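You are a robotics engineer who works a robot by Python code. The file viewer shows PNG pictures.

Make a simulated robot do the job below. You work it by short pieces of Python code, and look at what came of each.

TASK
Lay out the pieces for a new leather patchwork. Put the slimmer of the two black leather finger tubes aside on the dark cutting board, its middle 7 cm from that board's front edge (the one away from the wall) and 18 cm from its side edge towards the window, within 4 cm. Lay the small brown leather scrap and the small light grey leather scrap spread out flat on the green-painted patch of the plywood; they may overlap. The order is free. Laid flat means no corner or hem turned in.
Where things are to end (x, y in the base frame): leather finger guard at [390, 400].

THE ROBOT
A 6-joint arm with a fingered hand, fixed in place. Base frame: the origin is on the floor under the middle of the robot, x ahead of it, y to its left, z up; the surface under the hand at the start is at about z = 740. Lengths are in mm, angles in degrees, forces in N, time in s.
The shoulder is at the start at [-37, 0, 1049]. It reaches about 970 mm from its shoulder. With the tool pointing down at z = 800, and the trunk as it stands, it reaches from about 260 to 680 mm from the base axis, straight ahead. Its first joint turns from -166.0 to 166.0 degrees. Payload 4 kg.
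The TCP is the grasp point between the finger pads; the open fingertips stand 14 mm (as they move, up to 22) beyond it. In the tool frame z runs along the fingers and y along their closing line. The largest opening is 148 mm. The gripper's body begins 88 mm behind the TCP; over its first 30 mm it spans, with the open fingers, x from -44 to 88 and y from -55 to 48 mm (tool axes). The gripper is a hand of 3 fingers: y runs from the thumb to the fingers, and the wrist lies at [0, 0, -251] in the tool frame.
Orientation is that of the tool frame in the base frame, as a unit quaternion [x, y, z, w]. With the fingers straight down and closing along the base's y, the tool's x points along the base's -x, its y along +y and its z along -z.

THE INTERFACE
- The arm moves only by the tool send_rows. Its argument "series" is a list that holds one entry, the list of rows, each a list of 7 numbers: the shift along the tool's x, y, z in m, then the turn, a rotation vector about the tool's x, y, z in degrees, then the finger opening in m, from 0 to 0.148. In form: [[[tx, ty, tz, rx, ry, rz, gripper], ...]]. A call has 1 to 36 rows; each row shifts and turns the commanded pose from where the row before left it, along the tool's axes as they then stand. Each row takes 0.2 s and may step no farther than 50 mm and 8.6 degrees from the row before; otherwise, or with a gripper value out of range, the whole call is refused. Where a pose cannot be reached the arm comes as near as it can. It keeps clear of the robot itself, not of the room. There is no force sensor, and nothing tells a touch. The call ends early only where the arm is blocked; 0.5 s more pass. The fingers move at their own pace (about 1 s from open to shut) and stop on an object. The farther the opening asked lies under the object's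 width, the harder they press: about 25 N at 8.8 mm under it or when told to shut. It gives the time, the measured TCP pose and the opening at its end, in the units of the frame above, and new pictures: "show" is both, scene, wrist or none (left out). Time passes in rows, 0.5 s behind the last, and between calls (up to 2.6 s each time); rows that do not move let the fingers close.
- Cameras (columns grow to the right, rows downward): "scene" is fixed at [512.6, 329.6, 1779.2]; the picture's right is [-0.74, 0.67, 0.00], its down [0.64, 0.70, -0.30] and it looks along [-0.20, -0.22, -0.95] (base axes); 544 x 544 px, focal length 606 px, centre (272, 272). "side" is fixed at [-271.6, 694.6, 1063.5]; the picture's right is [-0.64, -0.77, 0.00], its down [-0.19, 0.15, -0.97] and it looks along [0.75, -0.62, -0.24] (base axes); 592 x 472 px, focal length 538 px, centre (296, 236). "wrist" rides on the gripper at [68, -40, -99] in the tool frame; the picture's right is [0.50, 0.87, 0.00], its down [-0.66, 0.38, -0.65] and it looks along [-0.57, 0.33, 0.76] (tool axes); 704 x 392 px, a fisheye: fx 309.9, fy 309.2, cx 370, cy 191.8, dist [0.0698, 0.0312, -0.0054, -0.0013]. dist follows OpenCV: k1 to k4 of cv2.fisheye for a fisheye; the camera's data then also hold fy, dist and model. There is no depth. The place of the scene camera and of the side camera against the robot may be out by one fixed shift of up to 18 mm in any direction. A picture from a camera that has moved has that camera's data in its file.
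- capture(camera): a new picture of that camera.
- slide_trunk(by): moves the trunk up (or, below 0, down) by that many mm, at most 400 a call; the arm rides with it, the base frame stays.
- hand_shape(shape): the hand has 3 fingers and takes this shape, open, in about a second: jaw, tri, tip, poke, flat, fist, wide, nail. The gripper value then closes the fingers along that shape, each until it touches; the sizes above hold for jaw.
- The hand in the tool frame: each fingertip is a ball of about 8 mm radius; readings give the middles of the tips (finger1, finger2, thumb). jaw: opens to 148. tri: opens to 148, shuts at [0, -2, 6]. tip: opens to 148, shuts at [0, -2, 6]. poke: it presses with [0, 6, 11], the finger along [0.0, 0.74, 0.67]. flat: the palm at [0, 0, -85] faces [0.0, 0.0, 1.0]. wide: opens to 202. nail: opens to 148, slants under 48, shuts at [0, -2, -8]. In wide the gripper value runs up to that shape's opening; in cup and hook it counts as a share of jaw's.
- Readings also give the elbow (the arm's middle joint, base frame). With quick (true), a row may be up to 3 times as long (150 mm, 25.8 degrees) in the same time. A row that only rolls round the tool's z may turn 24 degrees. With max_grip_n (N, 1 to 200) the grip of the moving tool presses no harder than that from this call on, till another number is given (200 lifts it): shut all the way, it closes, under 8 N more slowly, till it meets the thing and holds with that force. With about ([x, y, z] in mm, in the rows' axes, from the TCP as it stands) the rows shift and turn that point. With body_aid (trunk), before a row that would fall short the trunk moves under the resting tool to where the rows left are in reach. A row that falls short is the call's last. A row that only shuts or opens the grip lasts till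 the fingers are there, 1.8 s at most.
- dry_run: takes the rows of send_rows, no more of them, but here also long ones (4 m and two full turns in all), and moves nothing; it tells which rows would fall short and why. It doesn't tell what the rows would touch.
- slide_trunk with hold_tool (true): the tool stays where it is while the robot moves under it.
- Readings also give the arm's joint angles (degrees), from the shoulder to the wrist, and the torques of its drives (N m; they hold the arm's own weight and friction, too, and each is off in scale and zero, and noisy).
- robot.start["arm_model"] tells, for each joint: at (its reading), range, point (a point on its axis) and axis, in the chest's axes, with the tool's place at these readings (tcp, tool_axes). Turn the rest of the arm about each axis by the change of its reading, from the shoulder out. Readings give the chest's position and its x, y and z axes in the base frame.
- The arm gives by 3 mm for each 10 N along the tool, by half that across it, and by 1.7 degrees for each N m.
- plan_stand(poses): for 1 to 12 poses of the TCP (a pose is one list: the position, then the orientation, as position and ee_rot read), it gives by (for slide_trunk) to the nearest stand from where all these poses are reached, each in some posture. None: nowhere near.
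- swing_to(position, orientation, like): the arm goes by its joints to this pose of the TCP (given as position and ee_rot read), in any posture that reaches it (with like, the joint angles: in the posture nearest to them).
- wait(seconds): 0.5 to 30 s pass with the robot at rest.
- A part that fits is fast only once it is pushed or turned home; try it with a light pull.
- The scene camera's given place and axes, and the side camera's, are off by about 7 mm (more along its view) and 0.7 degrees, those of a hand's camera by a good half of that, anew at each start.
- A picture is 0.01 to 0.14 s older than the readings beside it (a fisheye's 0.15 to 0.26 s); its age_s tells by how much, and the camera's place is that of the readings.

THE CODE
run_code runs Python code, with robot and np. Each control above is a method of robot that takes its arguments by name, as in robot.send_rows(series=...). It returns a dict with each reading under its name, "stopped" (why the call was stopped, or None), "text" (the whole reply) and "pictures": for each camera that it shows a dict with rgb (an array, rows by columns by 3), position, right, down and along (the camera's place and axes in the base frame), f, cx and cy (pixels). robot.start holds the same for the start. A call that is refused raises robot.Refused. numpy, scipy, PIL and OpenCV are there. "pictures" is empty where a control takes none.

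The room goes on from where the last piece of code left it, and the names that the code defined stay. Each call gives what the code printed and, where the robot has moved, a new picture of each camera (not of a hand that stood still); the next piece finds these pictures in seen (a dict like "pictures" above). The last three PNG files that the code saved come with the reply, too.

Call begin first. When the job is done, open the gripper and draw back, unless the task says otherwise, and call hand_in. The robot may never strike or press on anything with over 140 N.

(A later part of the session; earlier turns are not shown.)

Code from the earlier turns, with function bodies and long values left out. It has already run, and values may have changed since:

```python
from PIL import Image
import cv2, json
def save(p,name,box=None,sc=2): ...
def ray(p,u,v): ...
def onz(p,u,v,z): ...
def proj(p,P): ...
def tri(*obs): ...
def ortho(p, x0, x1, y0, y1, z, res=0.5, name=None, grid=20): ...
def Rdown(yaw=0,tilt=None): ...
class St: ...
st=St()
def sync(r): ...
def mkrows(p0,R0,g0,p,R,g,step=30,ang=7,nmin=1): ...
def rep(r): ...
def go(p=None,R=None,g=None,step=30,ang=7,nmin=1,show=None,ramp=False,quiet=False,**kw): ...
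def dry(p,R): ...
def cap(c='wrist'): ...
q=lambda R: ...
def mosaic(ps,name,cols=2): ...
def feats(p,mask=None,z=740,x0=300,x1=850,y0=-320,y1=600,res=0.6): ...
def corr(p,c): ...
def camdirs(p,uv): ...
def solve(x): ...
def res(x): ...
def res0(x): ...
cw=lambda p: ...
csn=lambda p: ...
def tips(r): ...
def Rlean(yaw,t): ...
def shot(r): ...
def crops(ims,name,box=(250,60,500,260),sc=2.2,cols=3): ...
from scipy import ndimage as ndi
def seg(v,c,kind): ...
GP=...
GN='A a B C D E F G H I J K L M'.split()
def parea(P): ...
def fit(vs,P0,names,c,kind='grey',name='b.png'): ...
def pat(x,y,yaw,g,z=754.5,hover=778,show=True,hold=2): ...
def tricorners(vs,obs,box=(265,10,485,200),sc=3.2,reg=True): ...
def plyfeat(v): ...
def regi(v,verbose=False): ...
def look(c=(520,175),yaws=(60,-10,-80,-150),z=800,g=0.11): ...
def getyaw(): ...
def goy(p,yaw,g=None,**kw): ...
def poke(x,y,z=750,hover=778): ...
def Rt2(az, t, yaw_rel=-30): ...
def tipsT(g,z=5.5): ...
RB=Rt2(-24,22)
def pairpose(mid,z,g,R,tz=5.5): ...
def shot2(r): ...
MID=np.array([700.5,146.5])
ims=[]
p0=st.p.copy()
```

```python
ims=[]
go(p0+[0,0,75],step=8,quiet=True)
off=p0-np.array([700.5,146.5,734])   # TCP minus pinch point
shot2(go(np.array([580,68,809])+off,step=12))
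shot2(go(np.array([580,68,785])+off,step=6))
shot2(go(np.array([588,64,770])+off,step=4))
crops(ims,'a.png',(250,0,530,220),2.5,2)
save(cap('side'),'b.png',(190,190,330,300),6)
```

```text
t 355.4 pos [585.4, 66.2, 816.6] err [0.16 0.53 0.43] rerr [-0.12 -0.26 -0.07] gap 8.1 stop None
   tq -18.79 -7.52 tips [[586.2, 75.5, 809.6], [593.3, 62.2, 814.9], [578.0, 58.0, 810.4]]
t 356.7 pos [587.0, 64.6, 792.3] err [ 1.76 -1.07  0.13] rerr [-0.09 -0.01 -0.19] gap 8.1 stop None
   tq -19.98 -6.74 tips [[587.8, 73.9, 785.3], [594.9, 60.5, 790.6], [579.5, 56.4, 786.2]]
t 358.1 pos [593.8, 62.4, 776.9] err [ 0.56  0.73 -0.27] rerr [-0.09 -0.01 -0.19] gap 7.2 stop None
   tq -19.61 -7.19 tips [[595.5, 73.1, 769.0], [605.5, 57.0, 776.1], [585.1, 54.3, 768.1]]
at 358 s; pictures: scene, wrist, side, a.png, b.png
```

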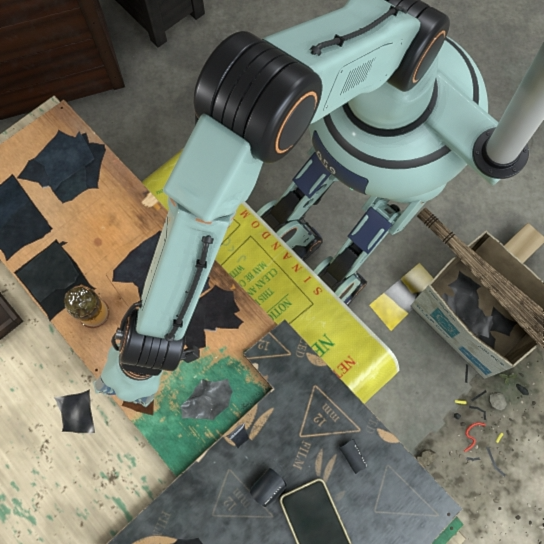

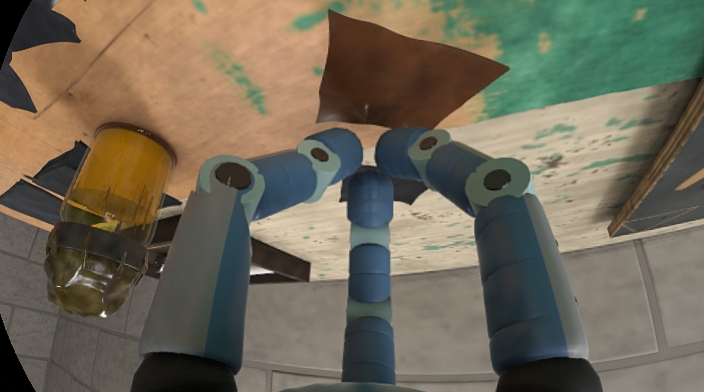

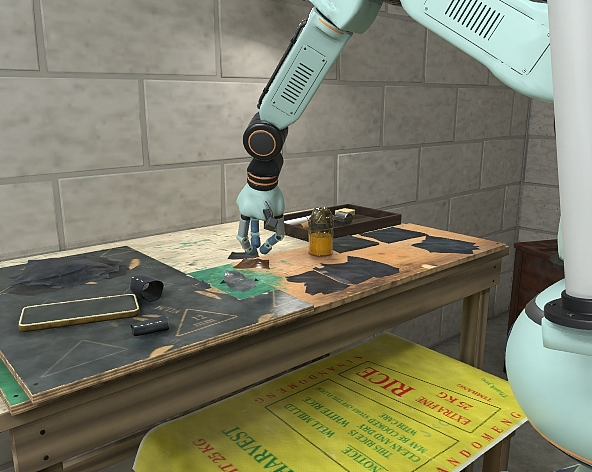

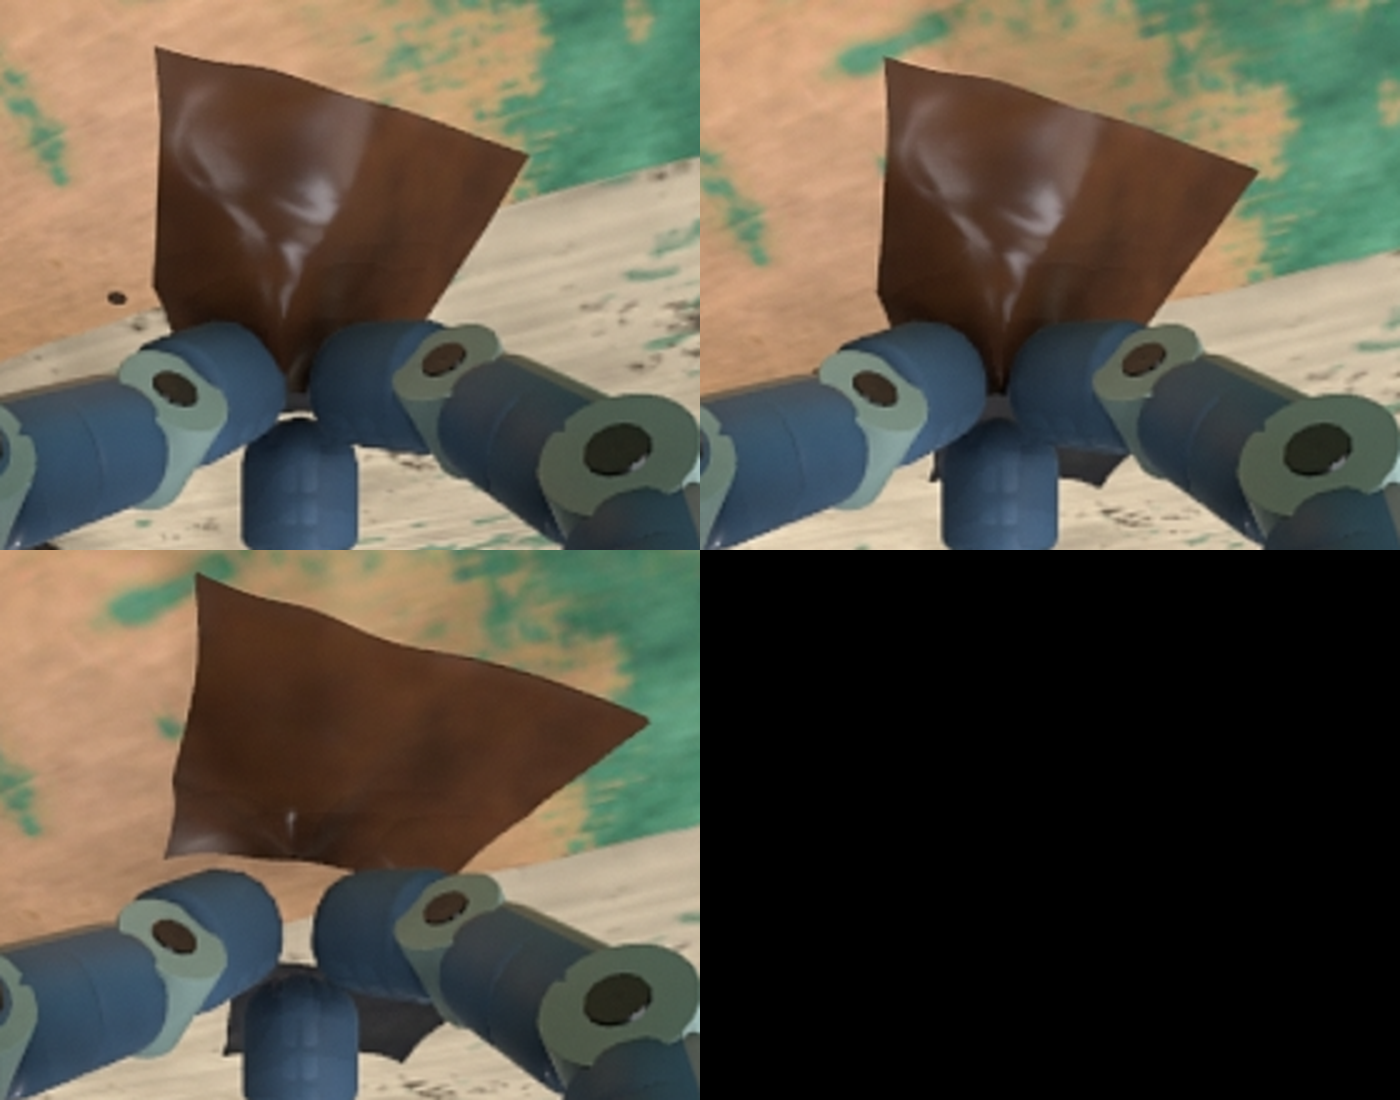

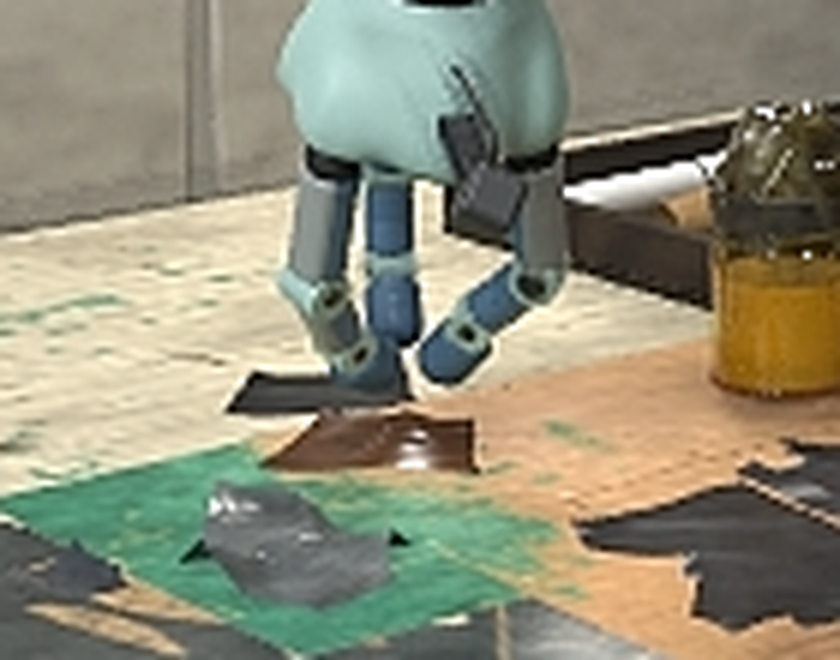

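```python
go(st.p+[0,0,30],step=10,quiet=True)
go([575,80,810],Rdown(-54),g=0.11,ang=6,quiet=True)
vsb=look((575,75),yaws=(20,-40,-100,-160),z=805)
mosaic([ortho(v,520,640,15,135,741.5,0.2,None,20) for v in vsb],'a.png',2)
```

```text
at 369 s; pictures: scene, wrist, side, a.png
```

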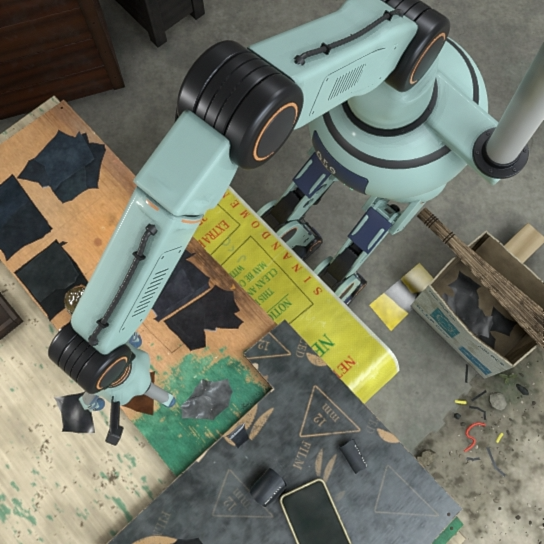

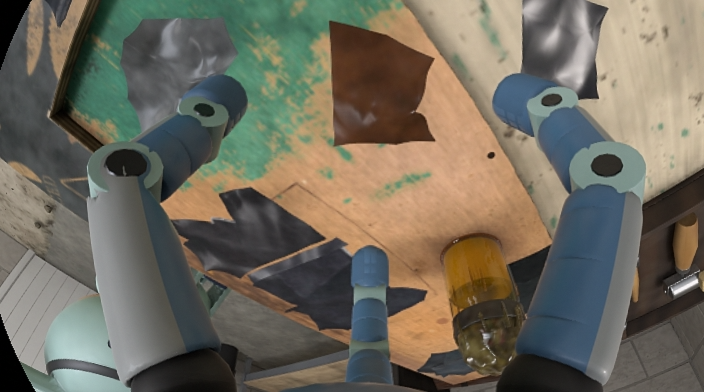

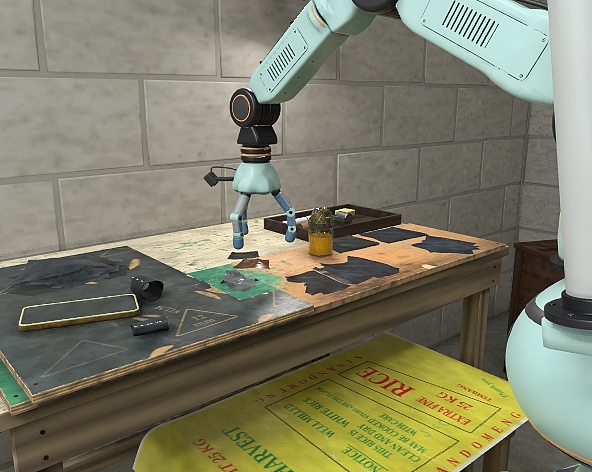

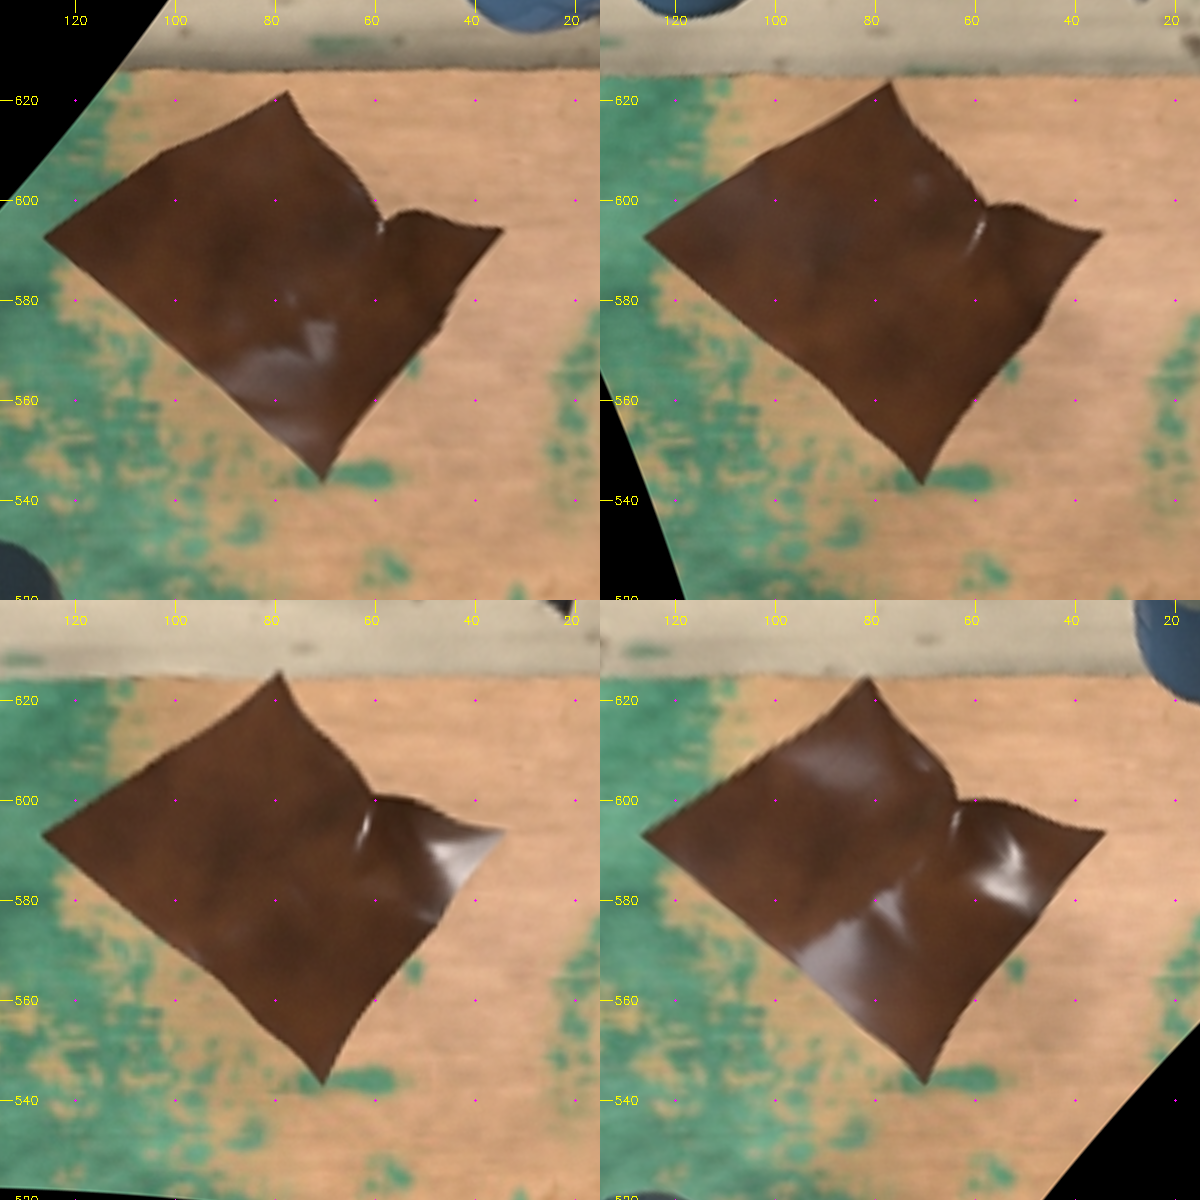

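```python
goy([605,62,805],-200)
goy([615,55,775],-235,g=0.08)
v=cw(cap()); print(v['position'])
save(v,'a.png',(250,80,490,260),5)
```

```text
[684.82  24.22 872.86]
at 372 s; pictures: scene, wrist, side, a.png
```

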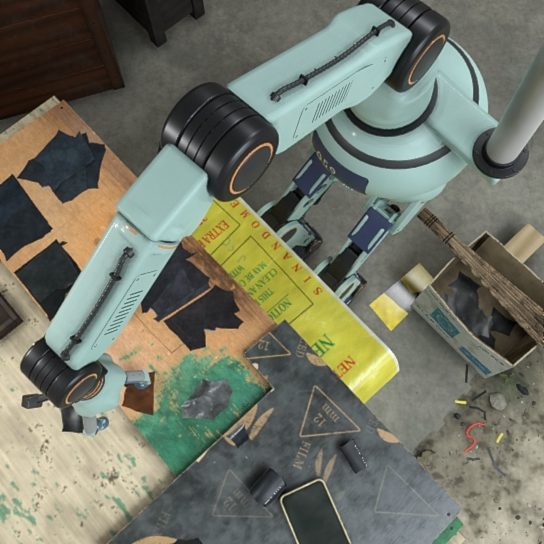

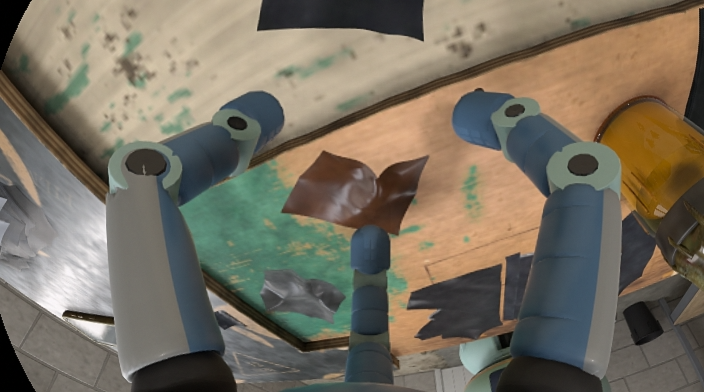

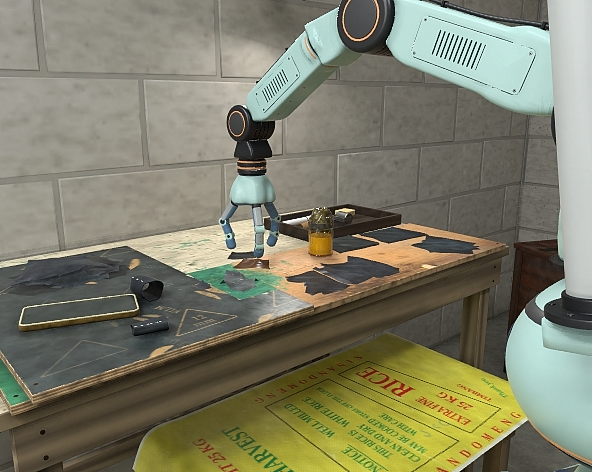

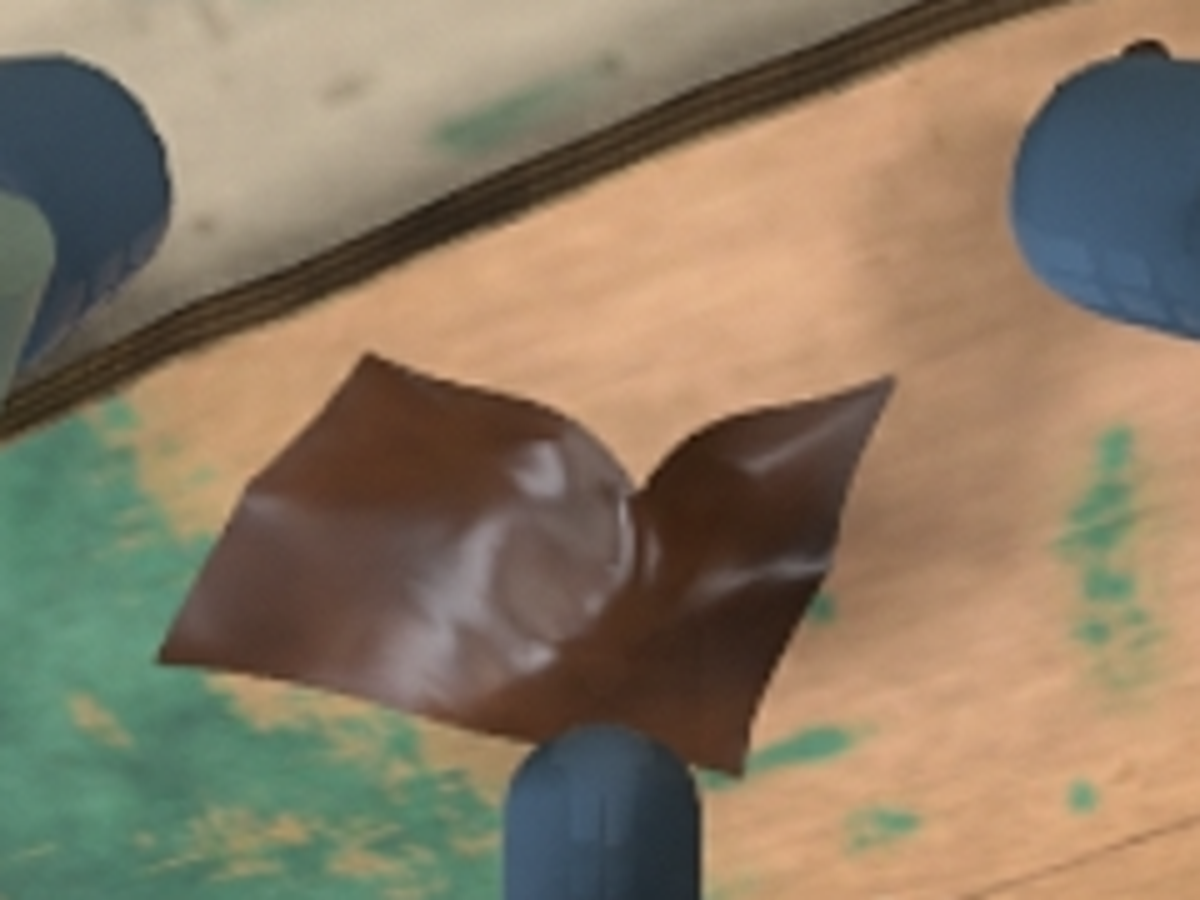

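```python
goy([600,62,812],-235)
r=robot.hand_shape(shape='poke'); st.g=0.148
ims=[]
poke(584,68,z=753)
poke(591,63,z=753)
crops(ims,'c.png',(250,30,500,250),2.6,2)
```

```text
tq -18.42 -5.24 tip [585.05  68.48 749.89]
   tq -18.47 -5.04 tip [591.49  61.5  749.3 ]
at 384 s; pictures: scene, wrist, side, c.png
```

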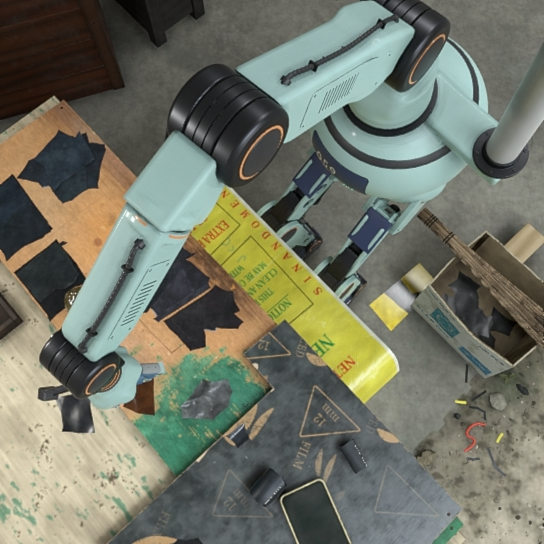

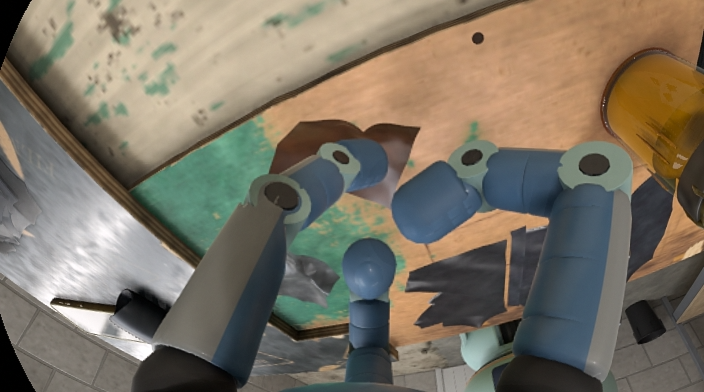

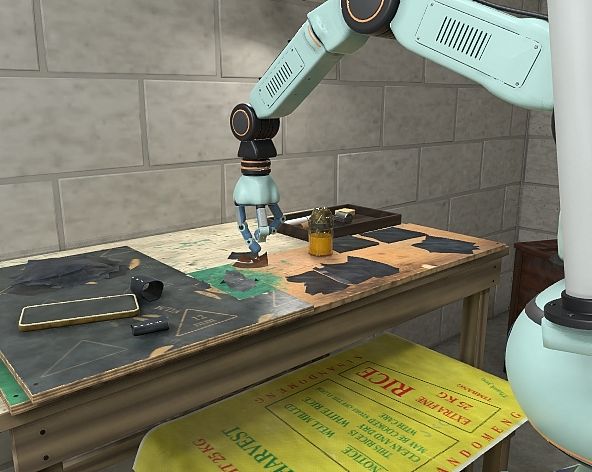

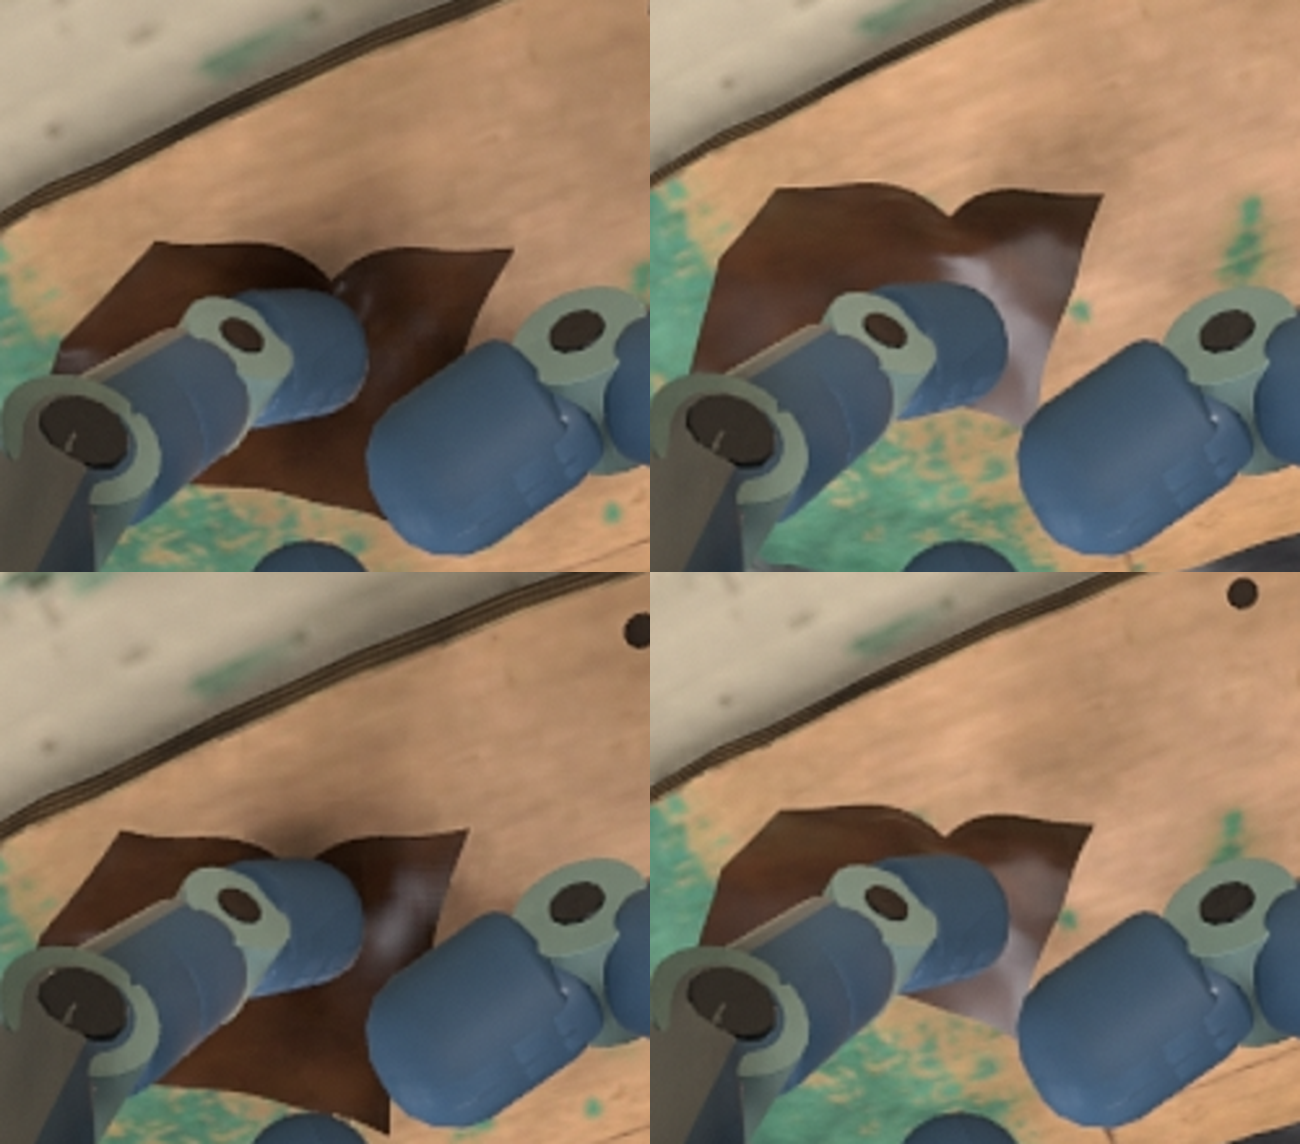

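```python
go([595,62,812],quiet=True)
r=robot.hand_shape(shape='tip'); st.g=0.148
vsb=look((585,70),yaws=(20,-60,-140,-230),z=790,g=0.10)
mosaic([ortho(v,520,640,15,135,741.5,0.2,None,20) for v in vsb],'a.png',2)
crops(vsb,'b.png',(265,30,485,200),3.2,2)
```

```text
at 395 s; pictures: scene, wrist, side, a.png, b.png
```

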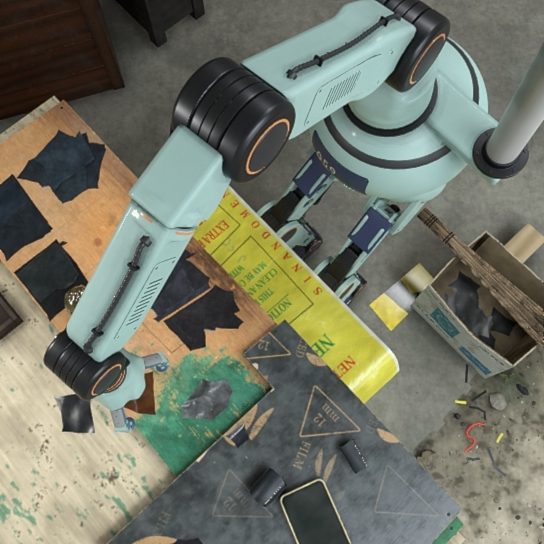

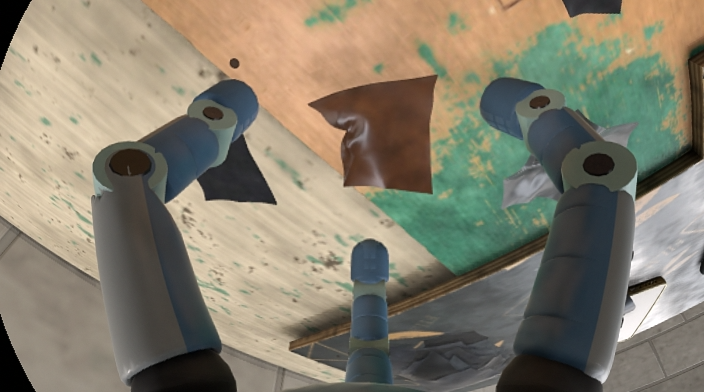

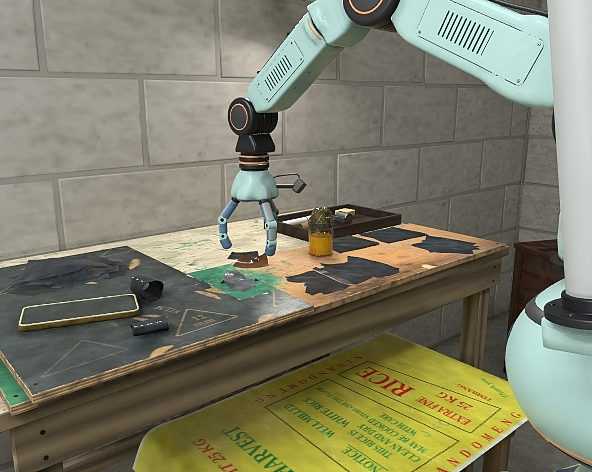

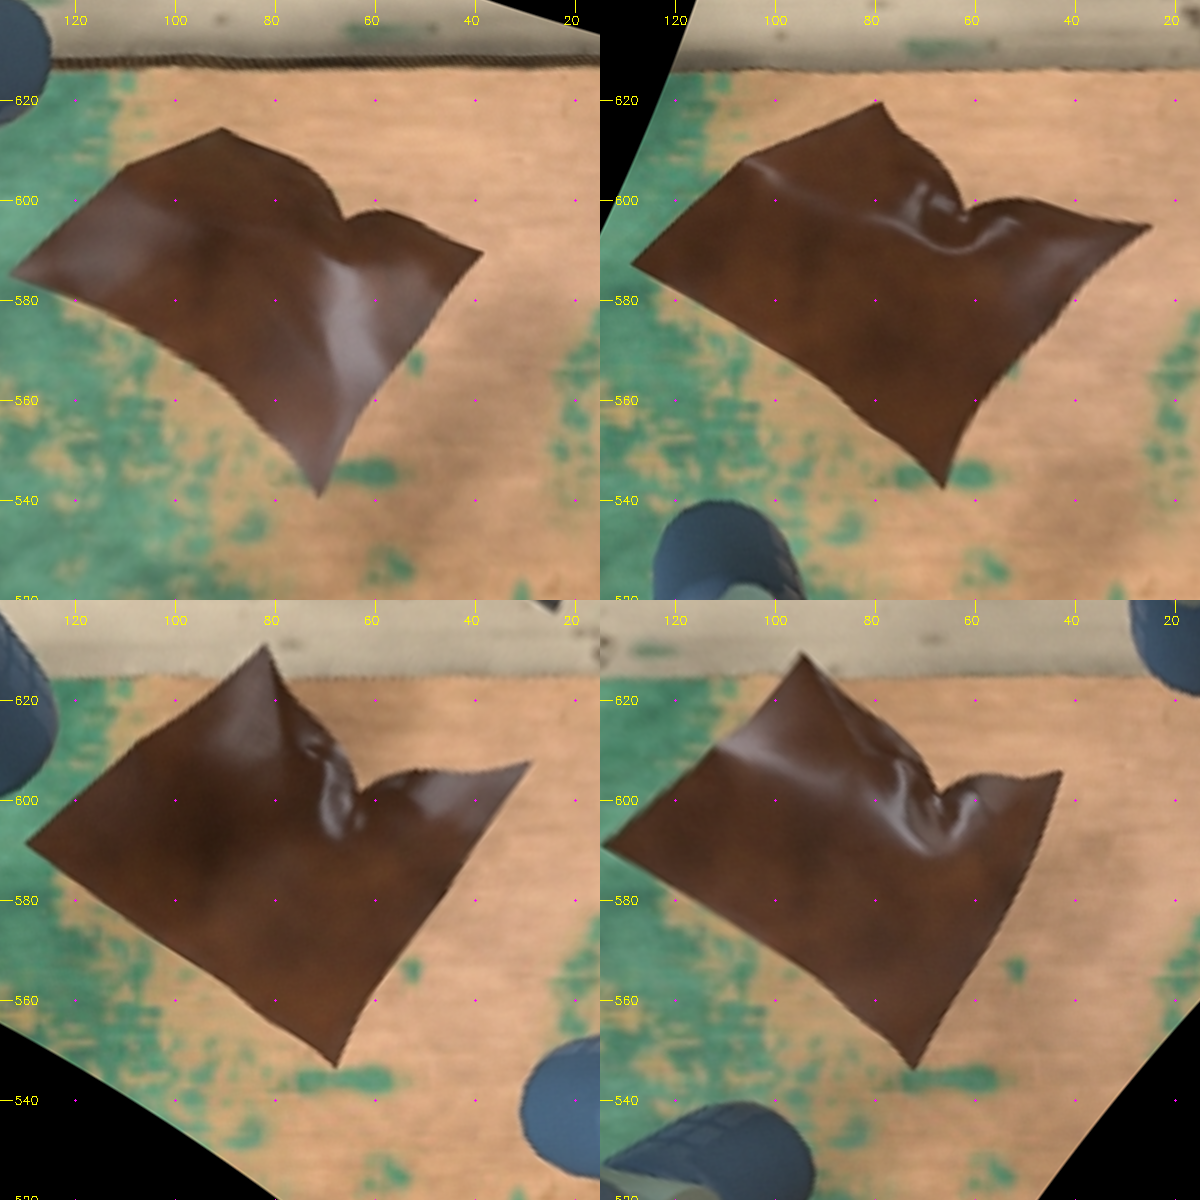

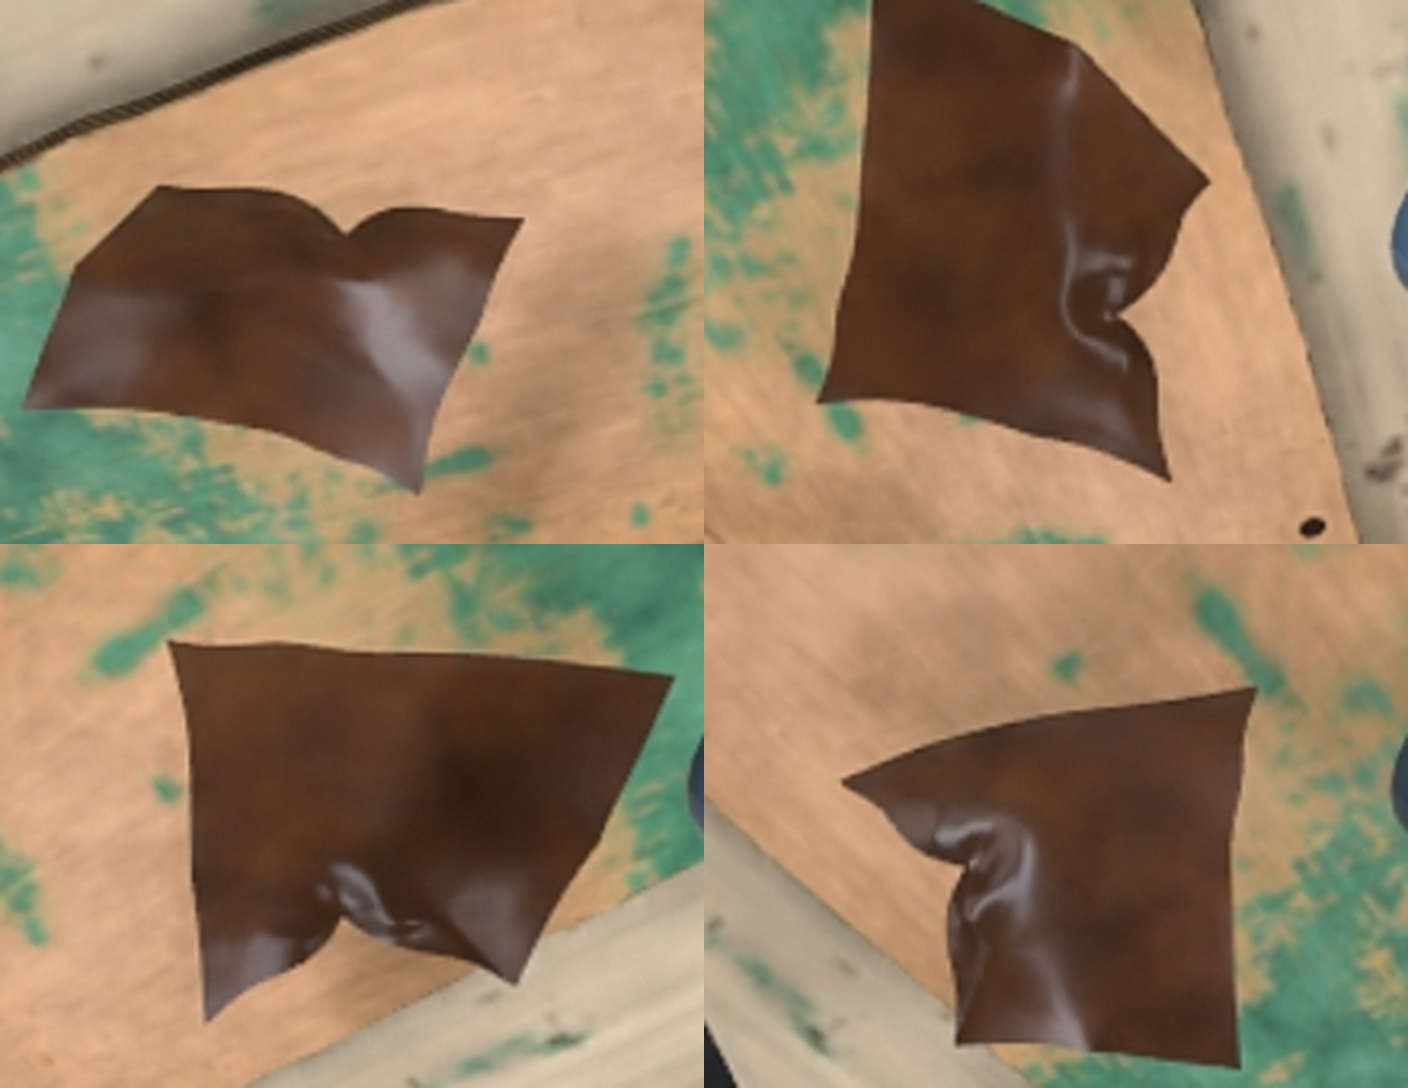

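```python
RB=Rt2(-20,18); MID=np.array([598.,63.5])
goy([595,62,800],-50,g=0.02)
go(pairpose(MID,780,0.02,RB),RB,nmin=4,quiet=True,max_grip_n=200)
ims=[]
shot2(go(pairpose(MID,765,0.02,RB),step=5))
shot2(go(pairpose(MID,755,0.02,RB),step=3))
shot2(go(pairpose(MID,746,0.02,RB),step=3))
crops(ims,'a.png',(250,0,530,220),2.5,2)
```

```text
t 399.2 pos [605.6, 61.9, 772.3] err [ 1.15  0.75 -0.71] rerr [-0.12  0.16 -0.1 ] gap 21.2 stop None
   tq -20.69 -7.37 tips [[604.6, 78.9, 764.9], [623.5, 55.2, 772.4], [594.7, 49.6, 764.2]]
t 400.4 pos [605.8, 61.0, 762.4] err [ 1.35 -0.15 -0.61] rerr [-0.12  0.16 -0.1 ] gap 21.2 stop None
   tq -20.66 -7.33 tips [[604.8, 78.0, 755.0], [623.7, 54.3, 762.5], [594.9, 48.7, 754.3]]
t 401.4 pos [606.2, 60.9, 758.3] err [ 1.75 -0.25  4.29] rerr [-0.16  0.06 -0.1 ] gap 21.4 stop None
   tq -16.43 -4.91 tips [[606.0, 77.9, 751.7], [624.1, 54.2, 758.4], [595.5, 49.1, 751.0]]
at 401 s; pictures: scene, wrist, side, a.png
```

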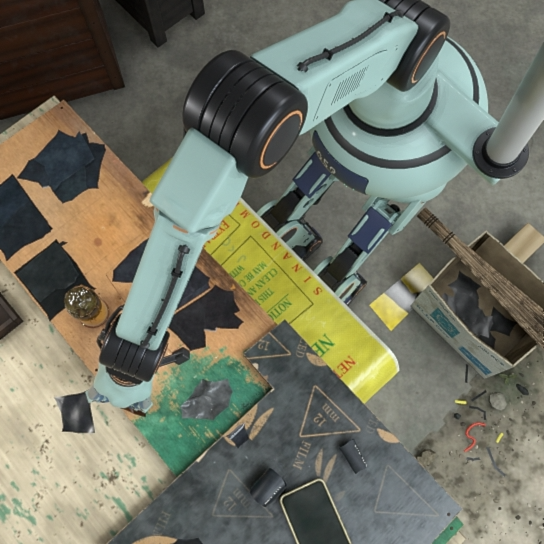

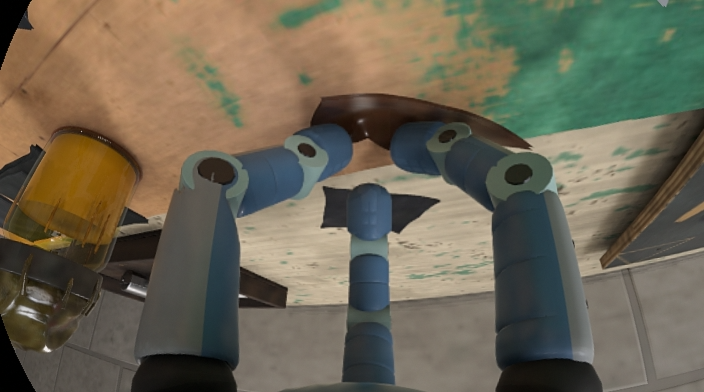

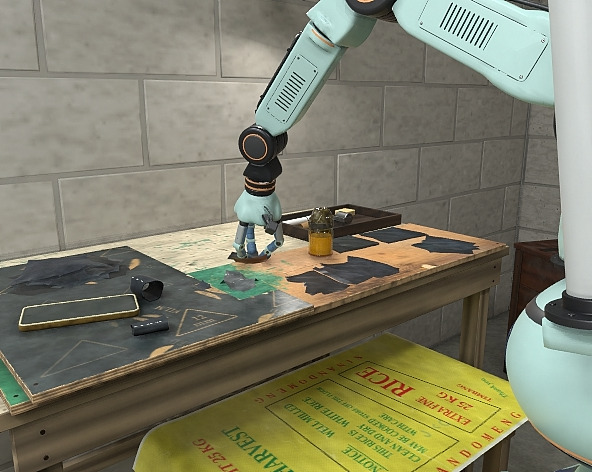

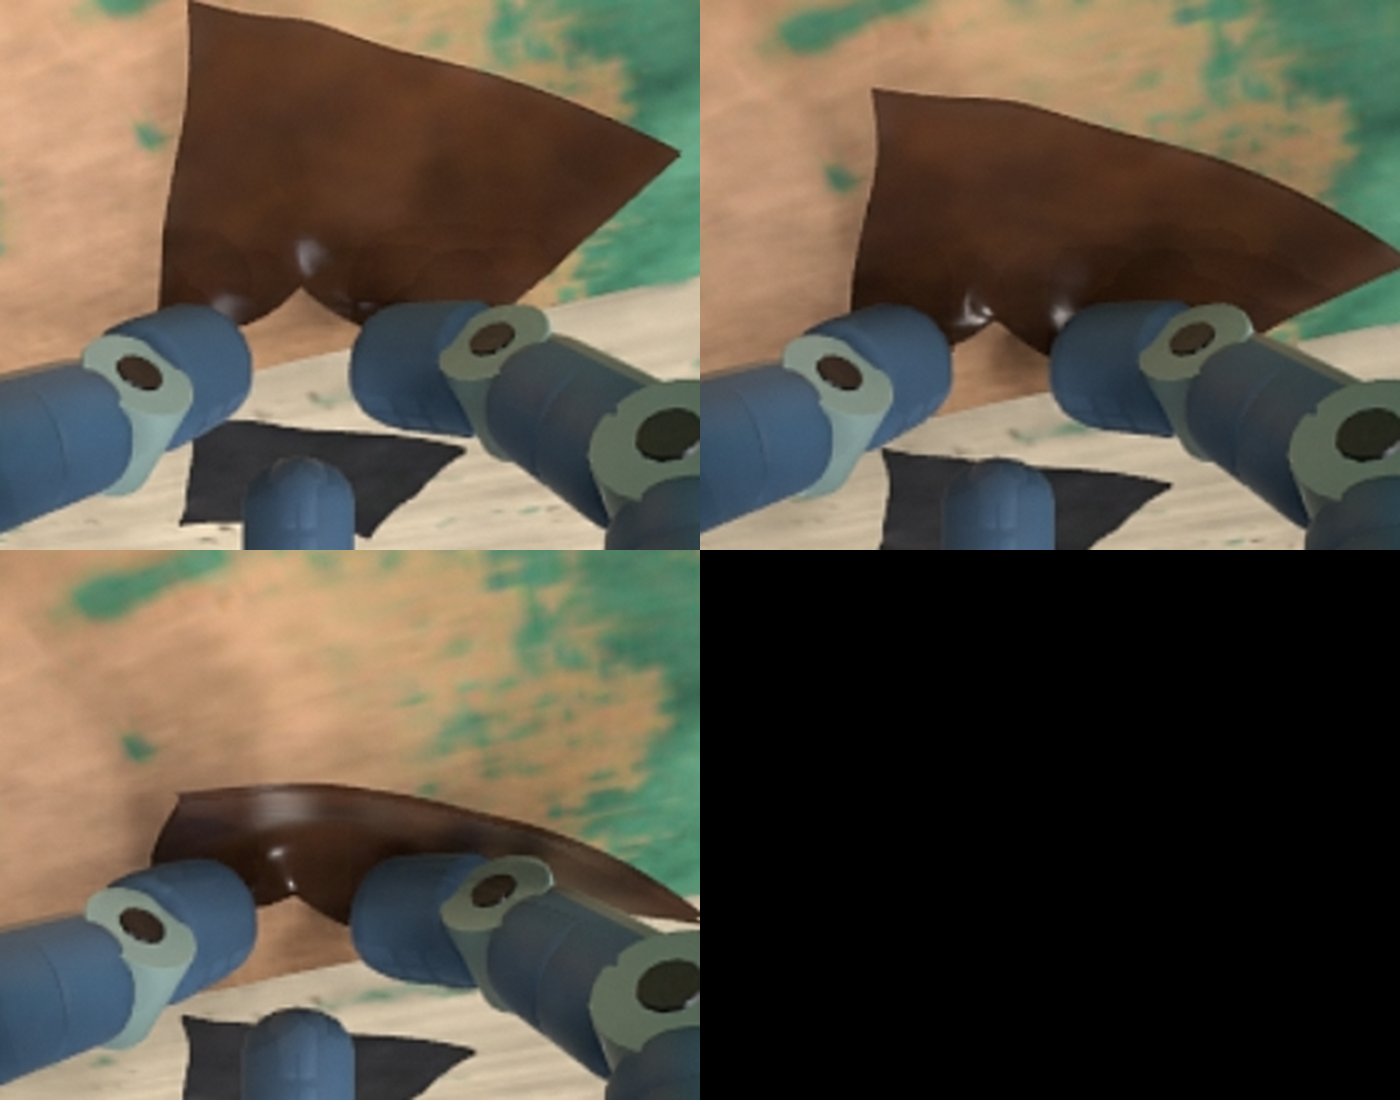

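```python
def seq(wps,show='wrist',**kw):
    rows=[];p,R,g=st.p,st.R,st.g
    for (P,G,n) in wps:
        P=np.array(P,float);rows+=mkrows(p,R,g,P,R,G,30,7,n);p,g=P,G
    r=robot.send_rows(series=[rows],show=show,**kw);st.p,st.g,st.last=p,g,r
    if r['stopped']: print('STOPPED',r['stopped']);sync(r)
    return r
ims=[]
shot2(seq([(pairpose(MID,746,0.034,RB),0.034,4),(pairpose(MID,752,0.040,RB),0.040,1),(pairpose(MID,775,0.044,RB),0.044,2)]))
shot2(go(st.p+[0,0,15],nmin=3))
crops(ims,'a.png',(250,0,530,220),2.5,2)
```

```text
tq -20.26 -7.62 tips [[608.8, 87.5, 774.0], [637.7, 51.2, 786.8], [589.9, 39.3, 773.2]]
t 404.3 pos [611.1, 59.6, 798.6] err [ 1.29  0.4  -1.27] rerr [-0.06  0.01 -0.08] gap 44.7 stop None
   tq -20.13 -7.54 tips [[607.9, 88.3, 787.6], [639.5, 49.7, 802.0], [591.1, 39.2, 787.8]]
at 404 s; pictures: scene, wrist, side, a.png
```

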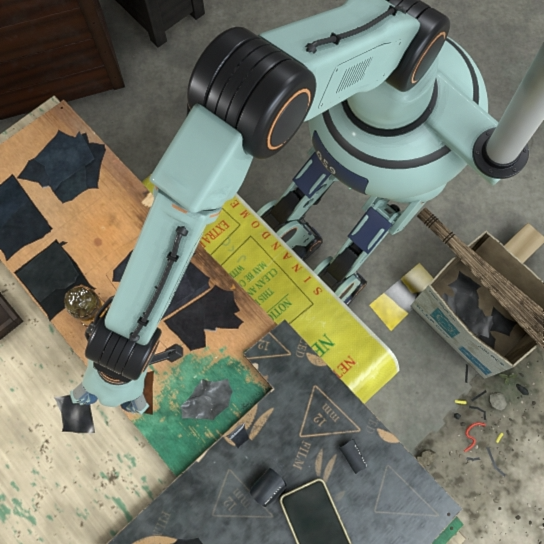

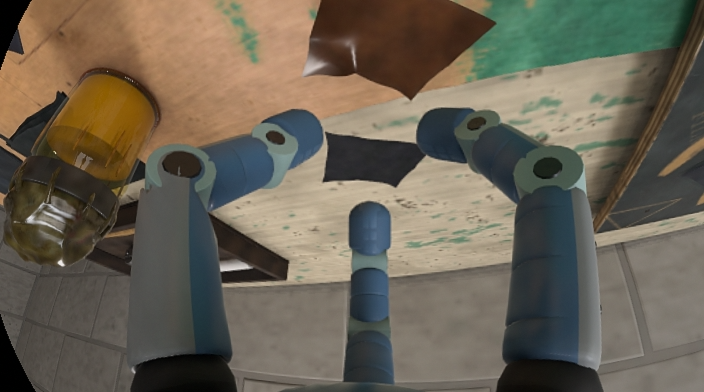

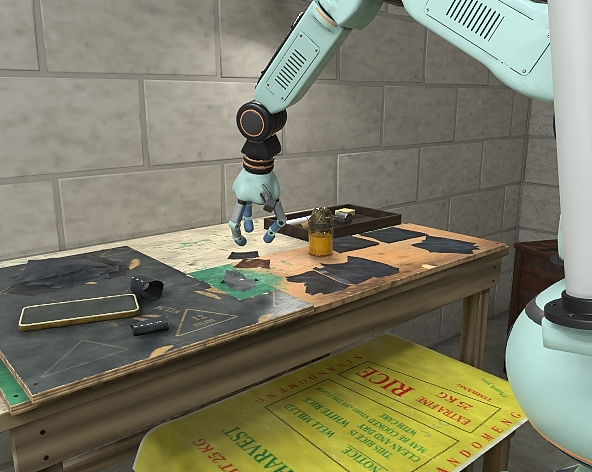

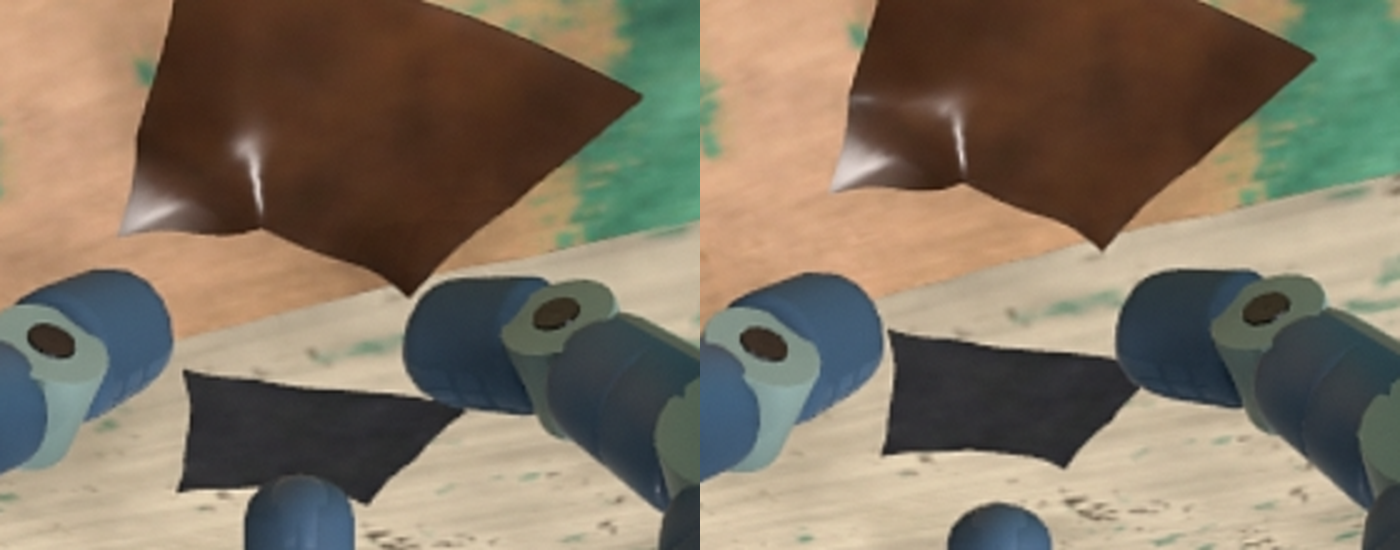

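```python
go([570,100,815],Rdown(-50),g=0.11,ang=6,quiet=True)
RING=(60,25,-10,-45,-80,-115,-150,-185,-220)
def hmap(vs,V,name='a.png',res=0.6):
    c=V.mean(0);x0,x1,y0,y1=c[0]-62,c[0]+62,c[1]-55,c[1]+55
    zs=np.arange(739,766,1.0);cost=[]
    ms=[seg(v,c,KIND).astype(np.uint8)*255 for v in vs]
    for z in zs:
        I=[];Mk=[]
        for v,m in zip(vs,ms):
            im=ortho(v,x0,x1,y0,y1,z,res,None,0).astype(np.float32);g=np.log(im[...,0]+5)
            mm=ortho(dict(v,rgb=m),x0,x1,y0,y1,z,res,None,0)>200;mm=cv2.erode(mm.astype(np.uint8),np.ones((3,3),np.uint8)).astype(np.float32)
            bl=lambda a,s:cv2.GaussianBlur(a*mm,(0,0),s)/(cv2.GaussianBlur(mm,(0,0),s)+1e-3)
            I.append(np.clip(bl(g,1.0)-bl(g,5),-.05,.05)*mm);Mk.append(mm)
        S=[]
        for i in range(len(vs)):
            for j in range(i+1,min(i+3,len(vs))):
                G=lambda a:cv2.GaussianBlur(a,(0,0),6);w=Mk[i]*Mk[j]
                S.append(G(I[i]*I[j])/np.sqrt(G(I[i]**2*w)*G(I[j]**2*w)+1e-10)*np.minimum(1,G(w)*2))
        cost.append(np.mean(np.maximum(S,0)**2,0))
    cost=ndi.gaussian_filter(np.array(cost),(0.7,2,2));H=zs[cost.argmax(0)]-740
    m=np.zeros(H.shape,np.uint8);pts=np.stack([(y1-V[:,1])/res,(x1-V[:,0])/res],1).astype(np.int32);cv2.fillPoly(m,[pts],1)
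    im=cv2.applyColorMap(np.clip(H*12,0,255).astype(np.uint8),cv2.COLORMAP_TURBO)[...,::-1].copy();im[m==0]=60
    im=cv2.resize(im,None,fx=4,fy=4,interpolation=cv2.INTER_NEAREST)
    for xx in np.arange(np.ceil(x0/10)*10,x1,10):
        cv2.putText(im,str(int(xx)),(0,int((x1-xx)/res*4)+4),0,.45,(255,255,0),1)
        for yy in np.arange(np.ceil(y0/10)*10,y1,10):
            r_,c_=int((x1-xx)/res),int((y1-yy)/res)
            if r_<m.shape[0] and c_<m.shape[1] and m[r_,c_]: cv2.putText(im,str(int(H[r_,c_])),(c_*4-6,r_*4+5),0,.55,(0,0,0),2)
    for yy in np.arange(np.ceil(y0/10)*10,y1,10): cv2.putText(im,str(int(yy)),(int((y1-yy)/res*4)-14,12),0,.45,(255,255,0),1)
    Image.fromarray(im).save(name);h=H[m>0];print('height pct 50/90/max',np.percentile(h,[50,90,99]));return H
KIND='grey'
vs=look((508,170),yaws=RING,z=795)
V=fit(vs[::2],GP,GN,(508,170))
H=hmap(vs,V)
```

```text
A(558,163,h14.2) a(552,155,h11.2) B(548,147,h12.2) C(529,146,h8.3) D(511,139,h0.7) E(493,136,h5.4) F(481,154,h11.4) G(461,165,h7.1) H(470,186,h2.1) I(480,192,h2.3) J(489,199,h4.5) K(511,199,h14.5) L(523,198,h4.5) M(535,185,h2.2)
area ratio 0.785 rms 0.94
height pct 50/90/max [ 5.  9. 11.]
at 420 s; pictures: scene, wrist, side, b.png, a.png
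```

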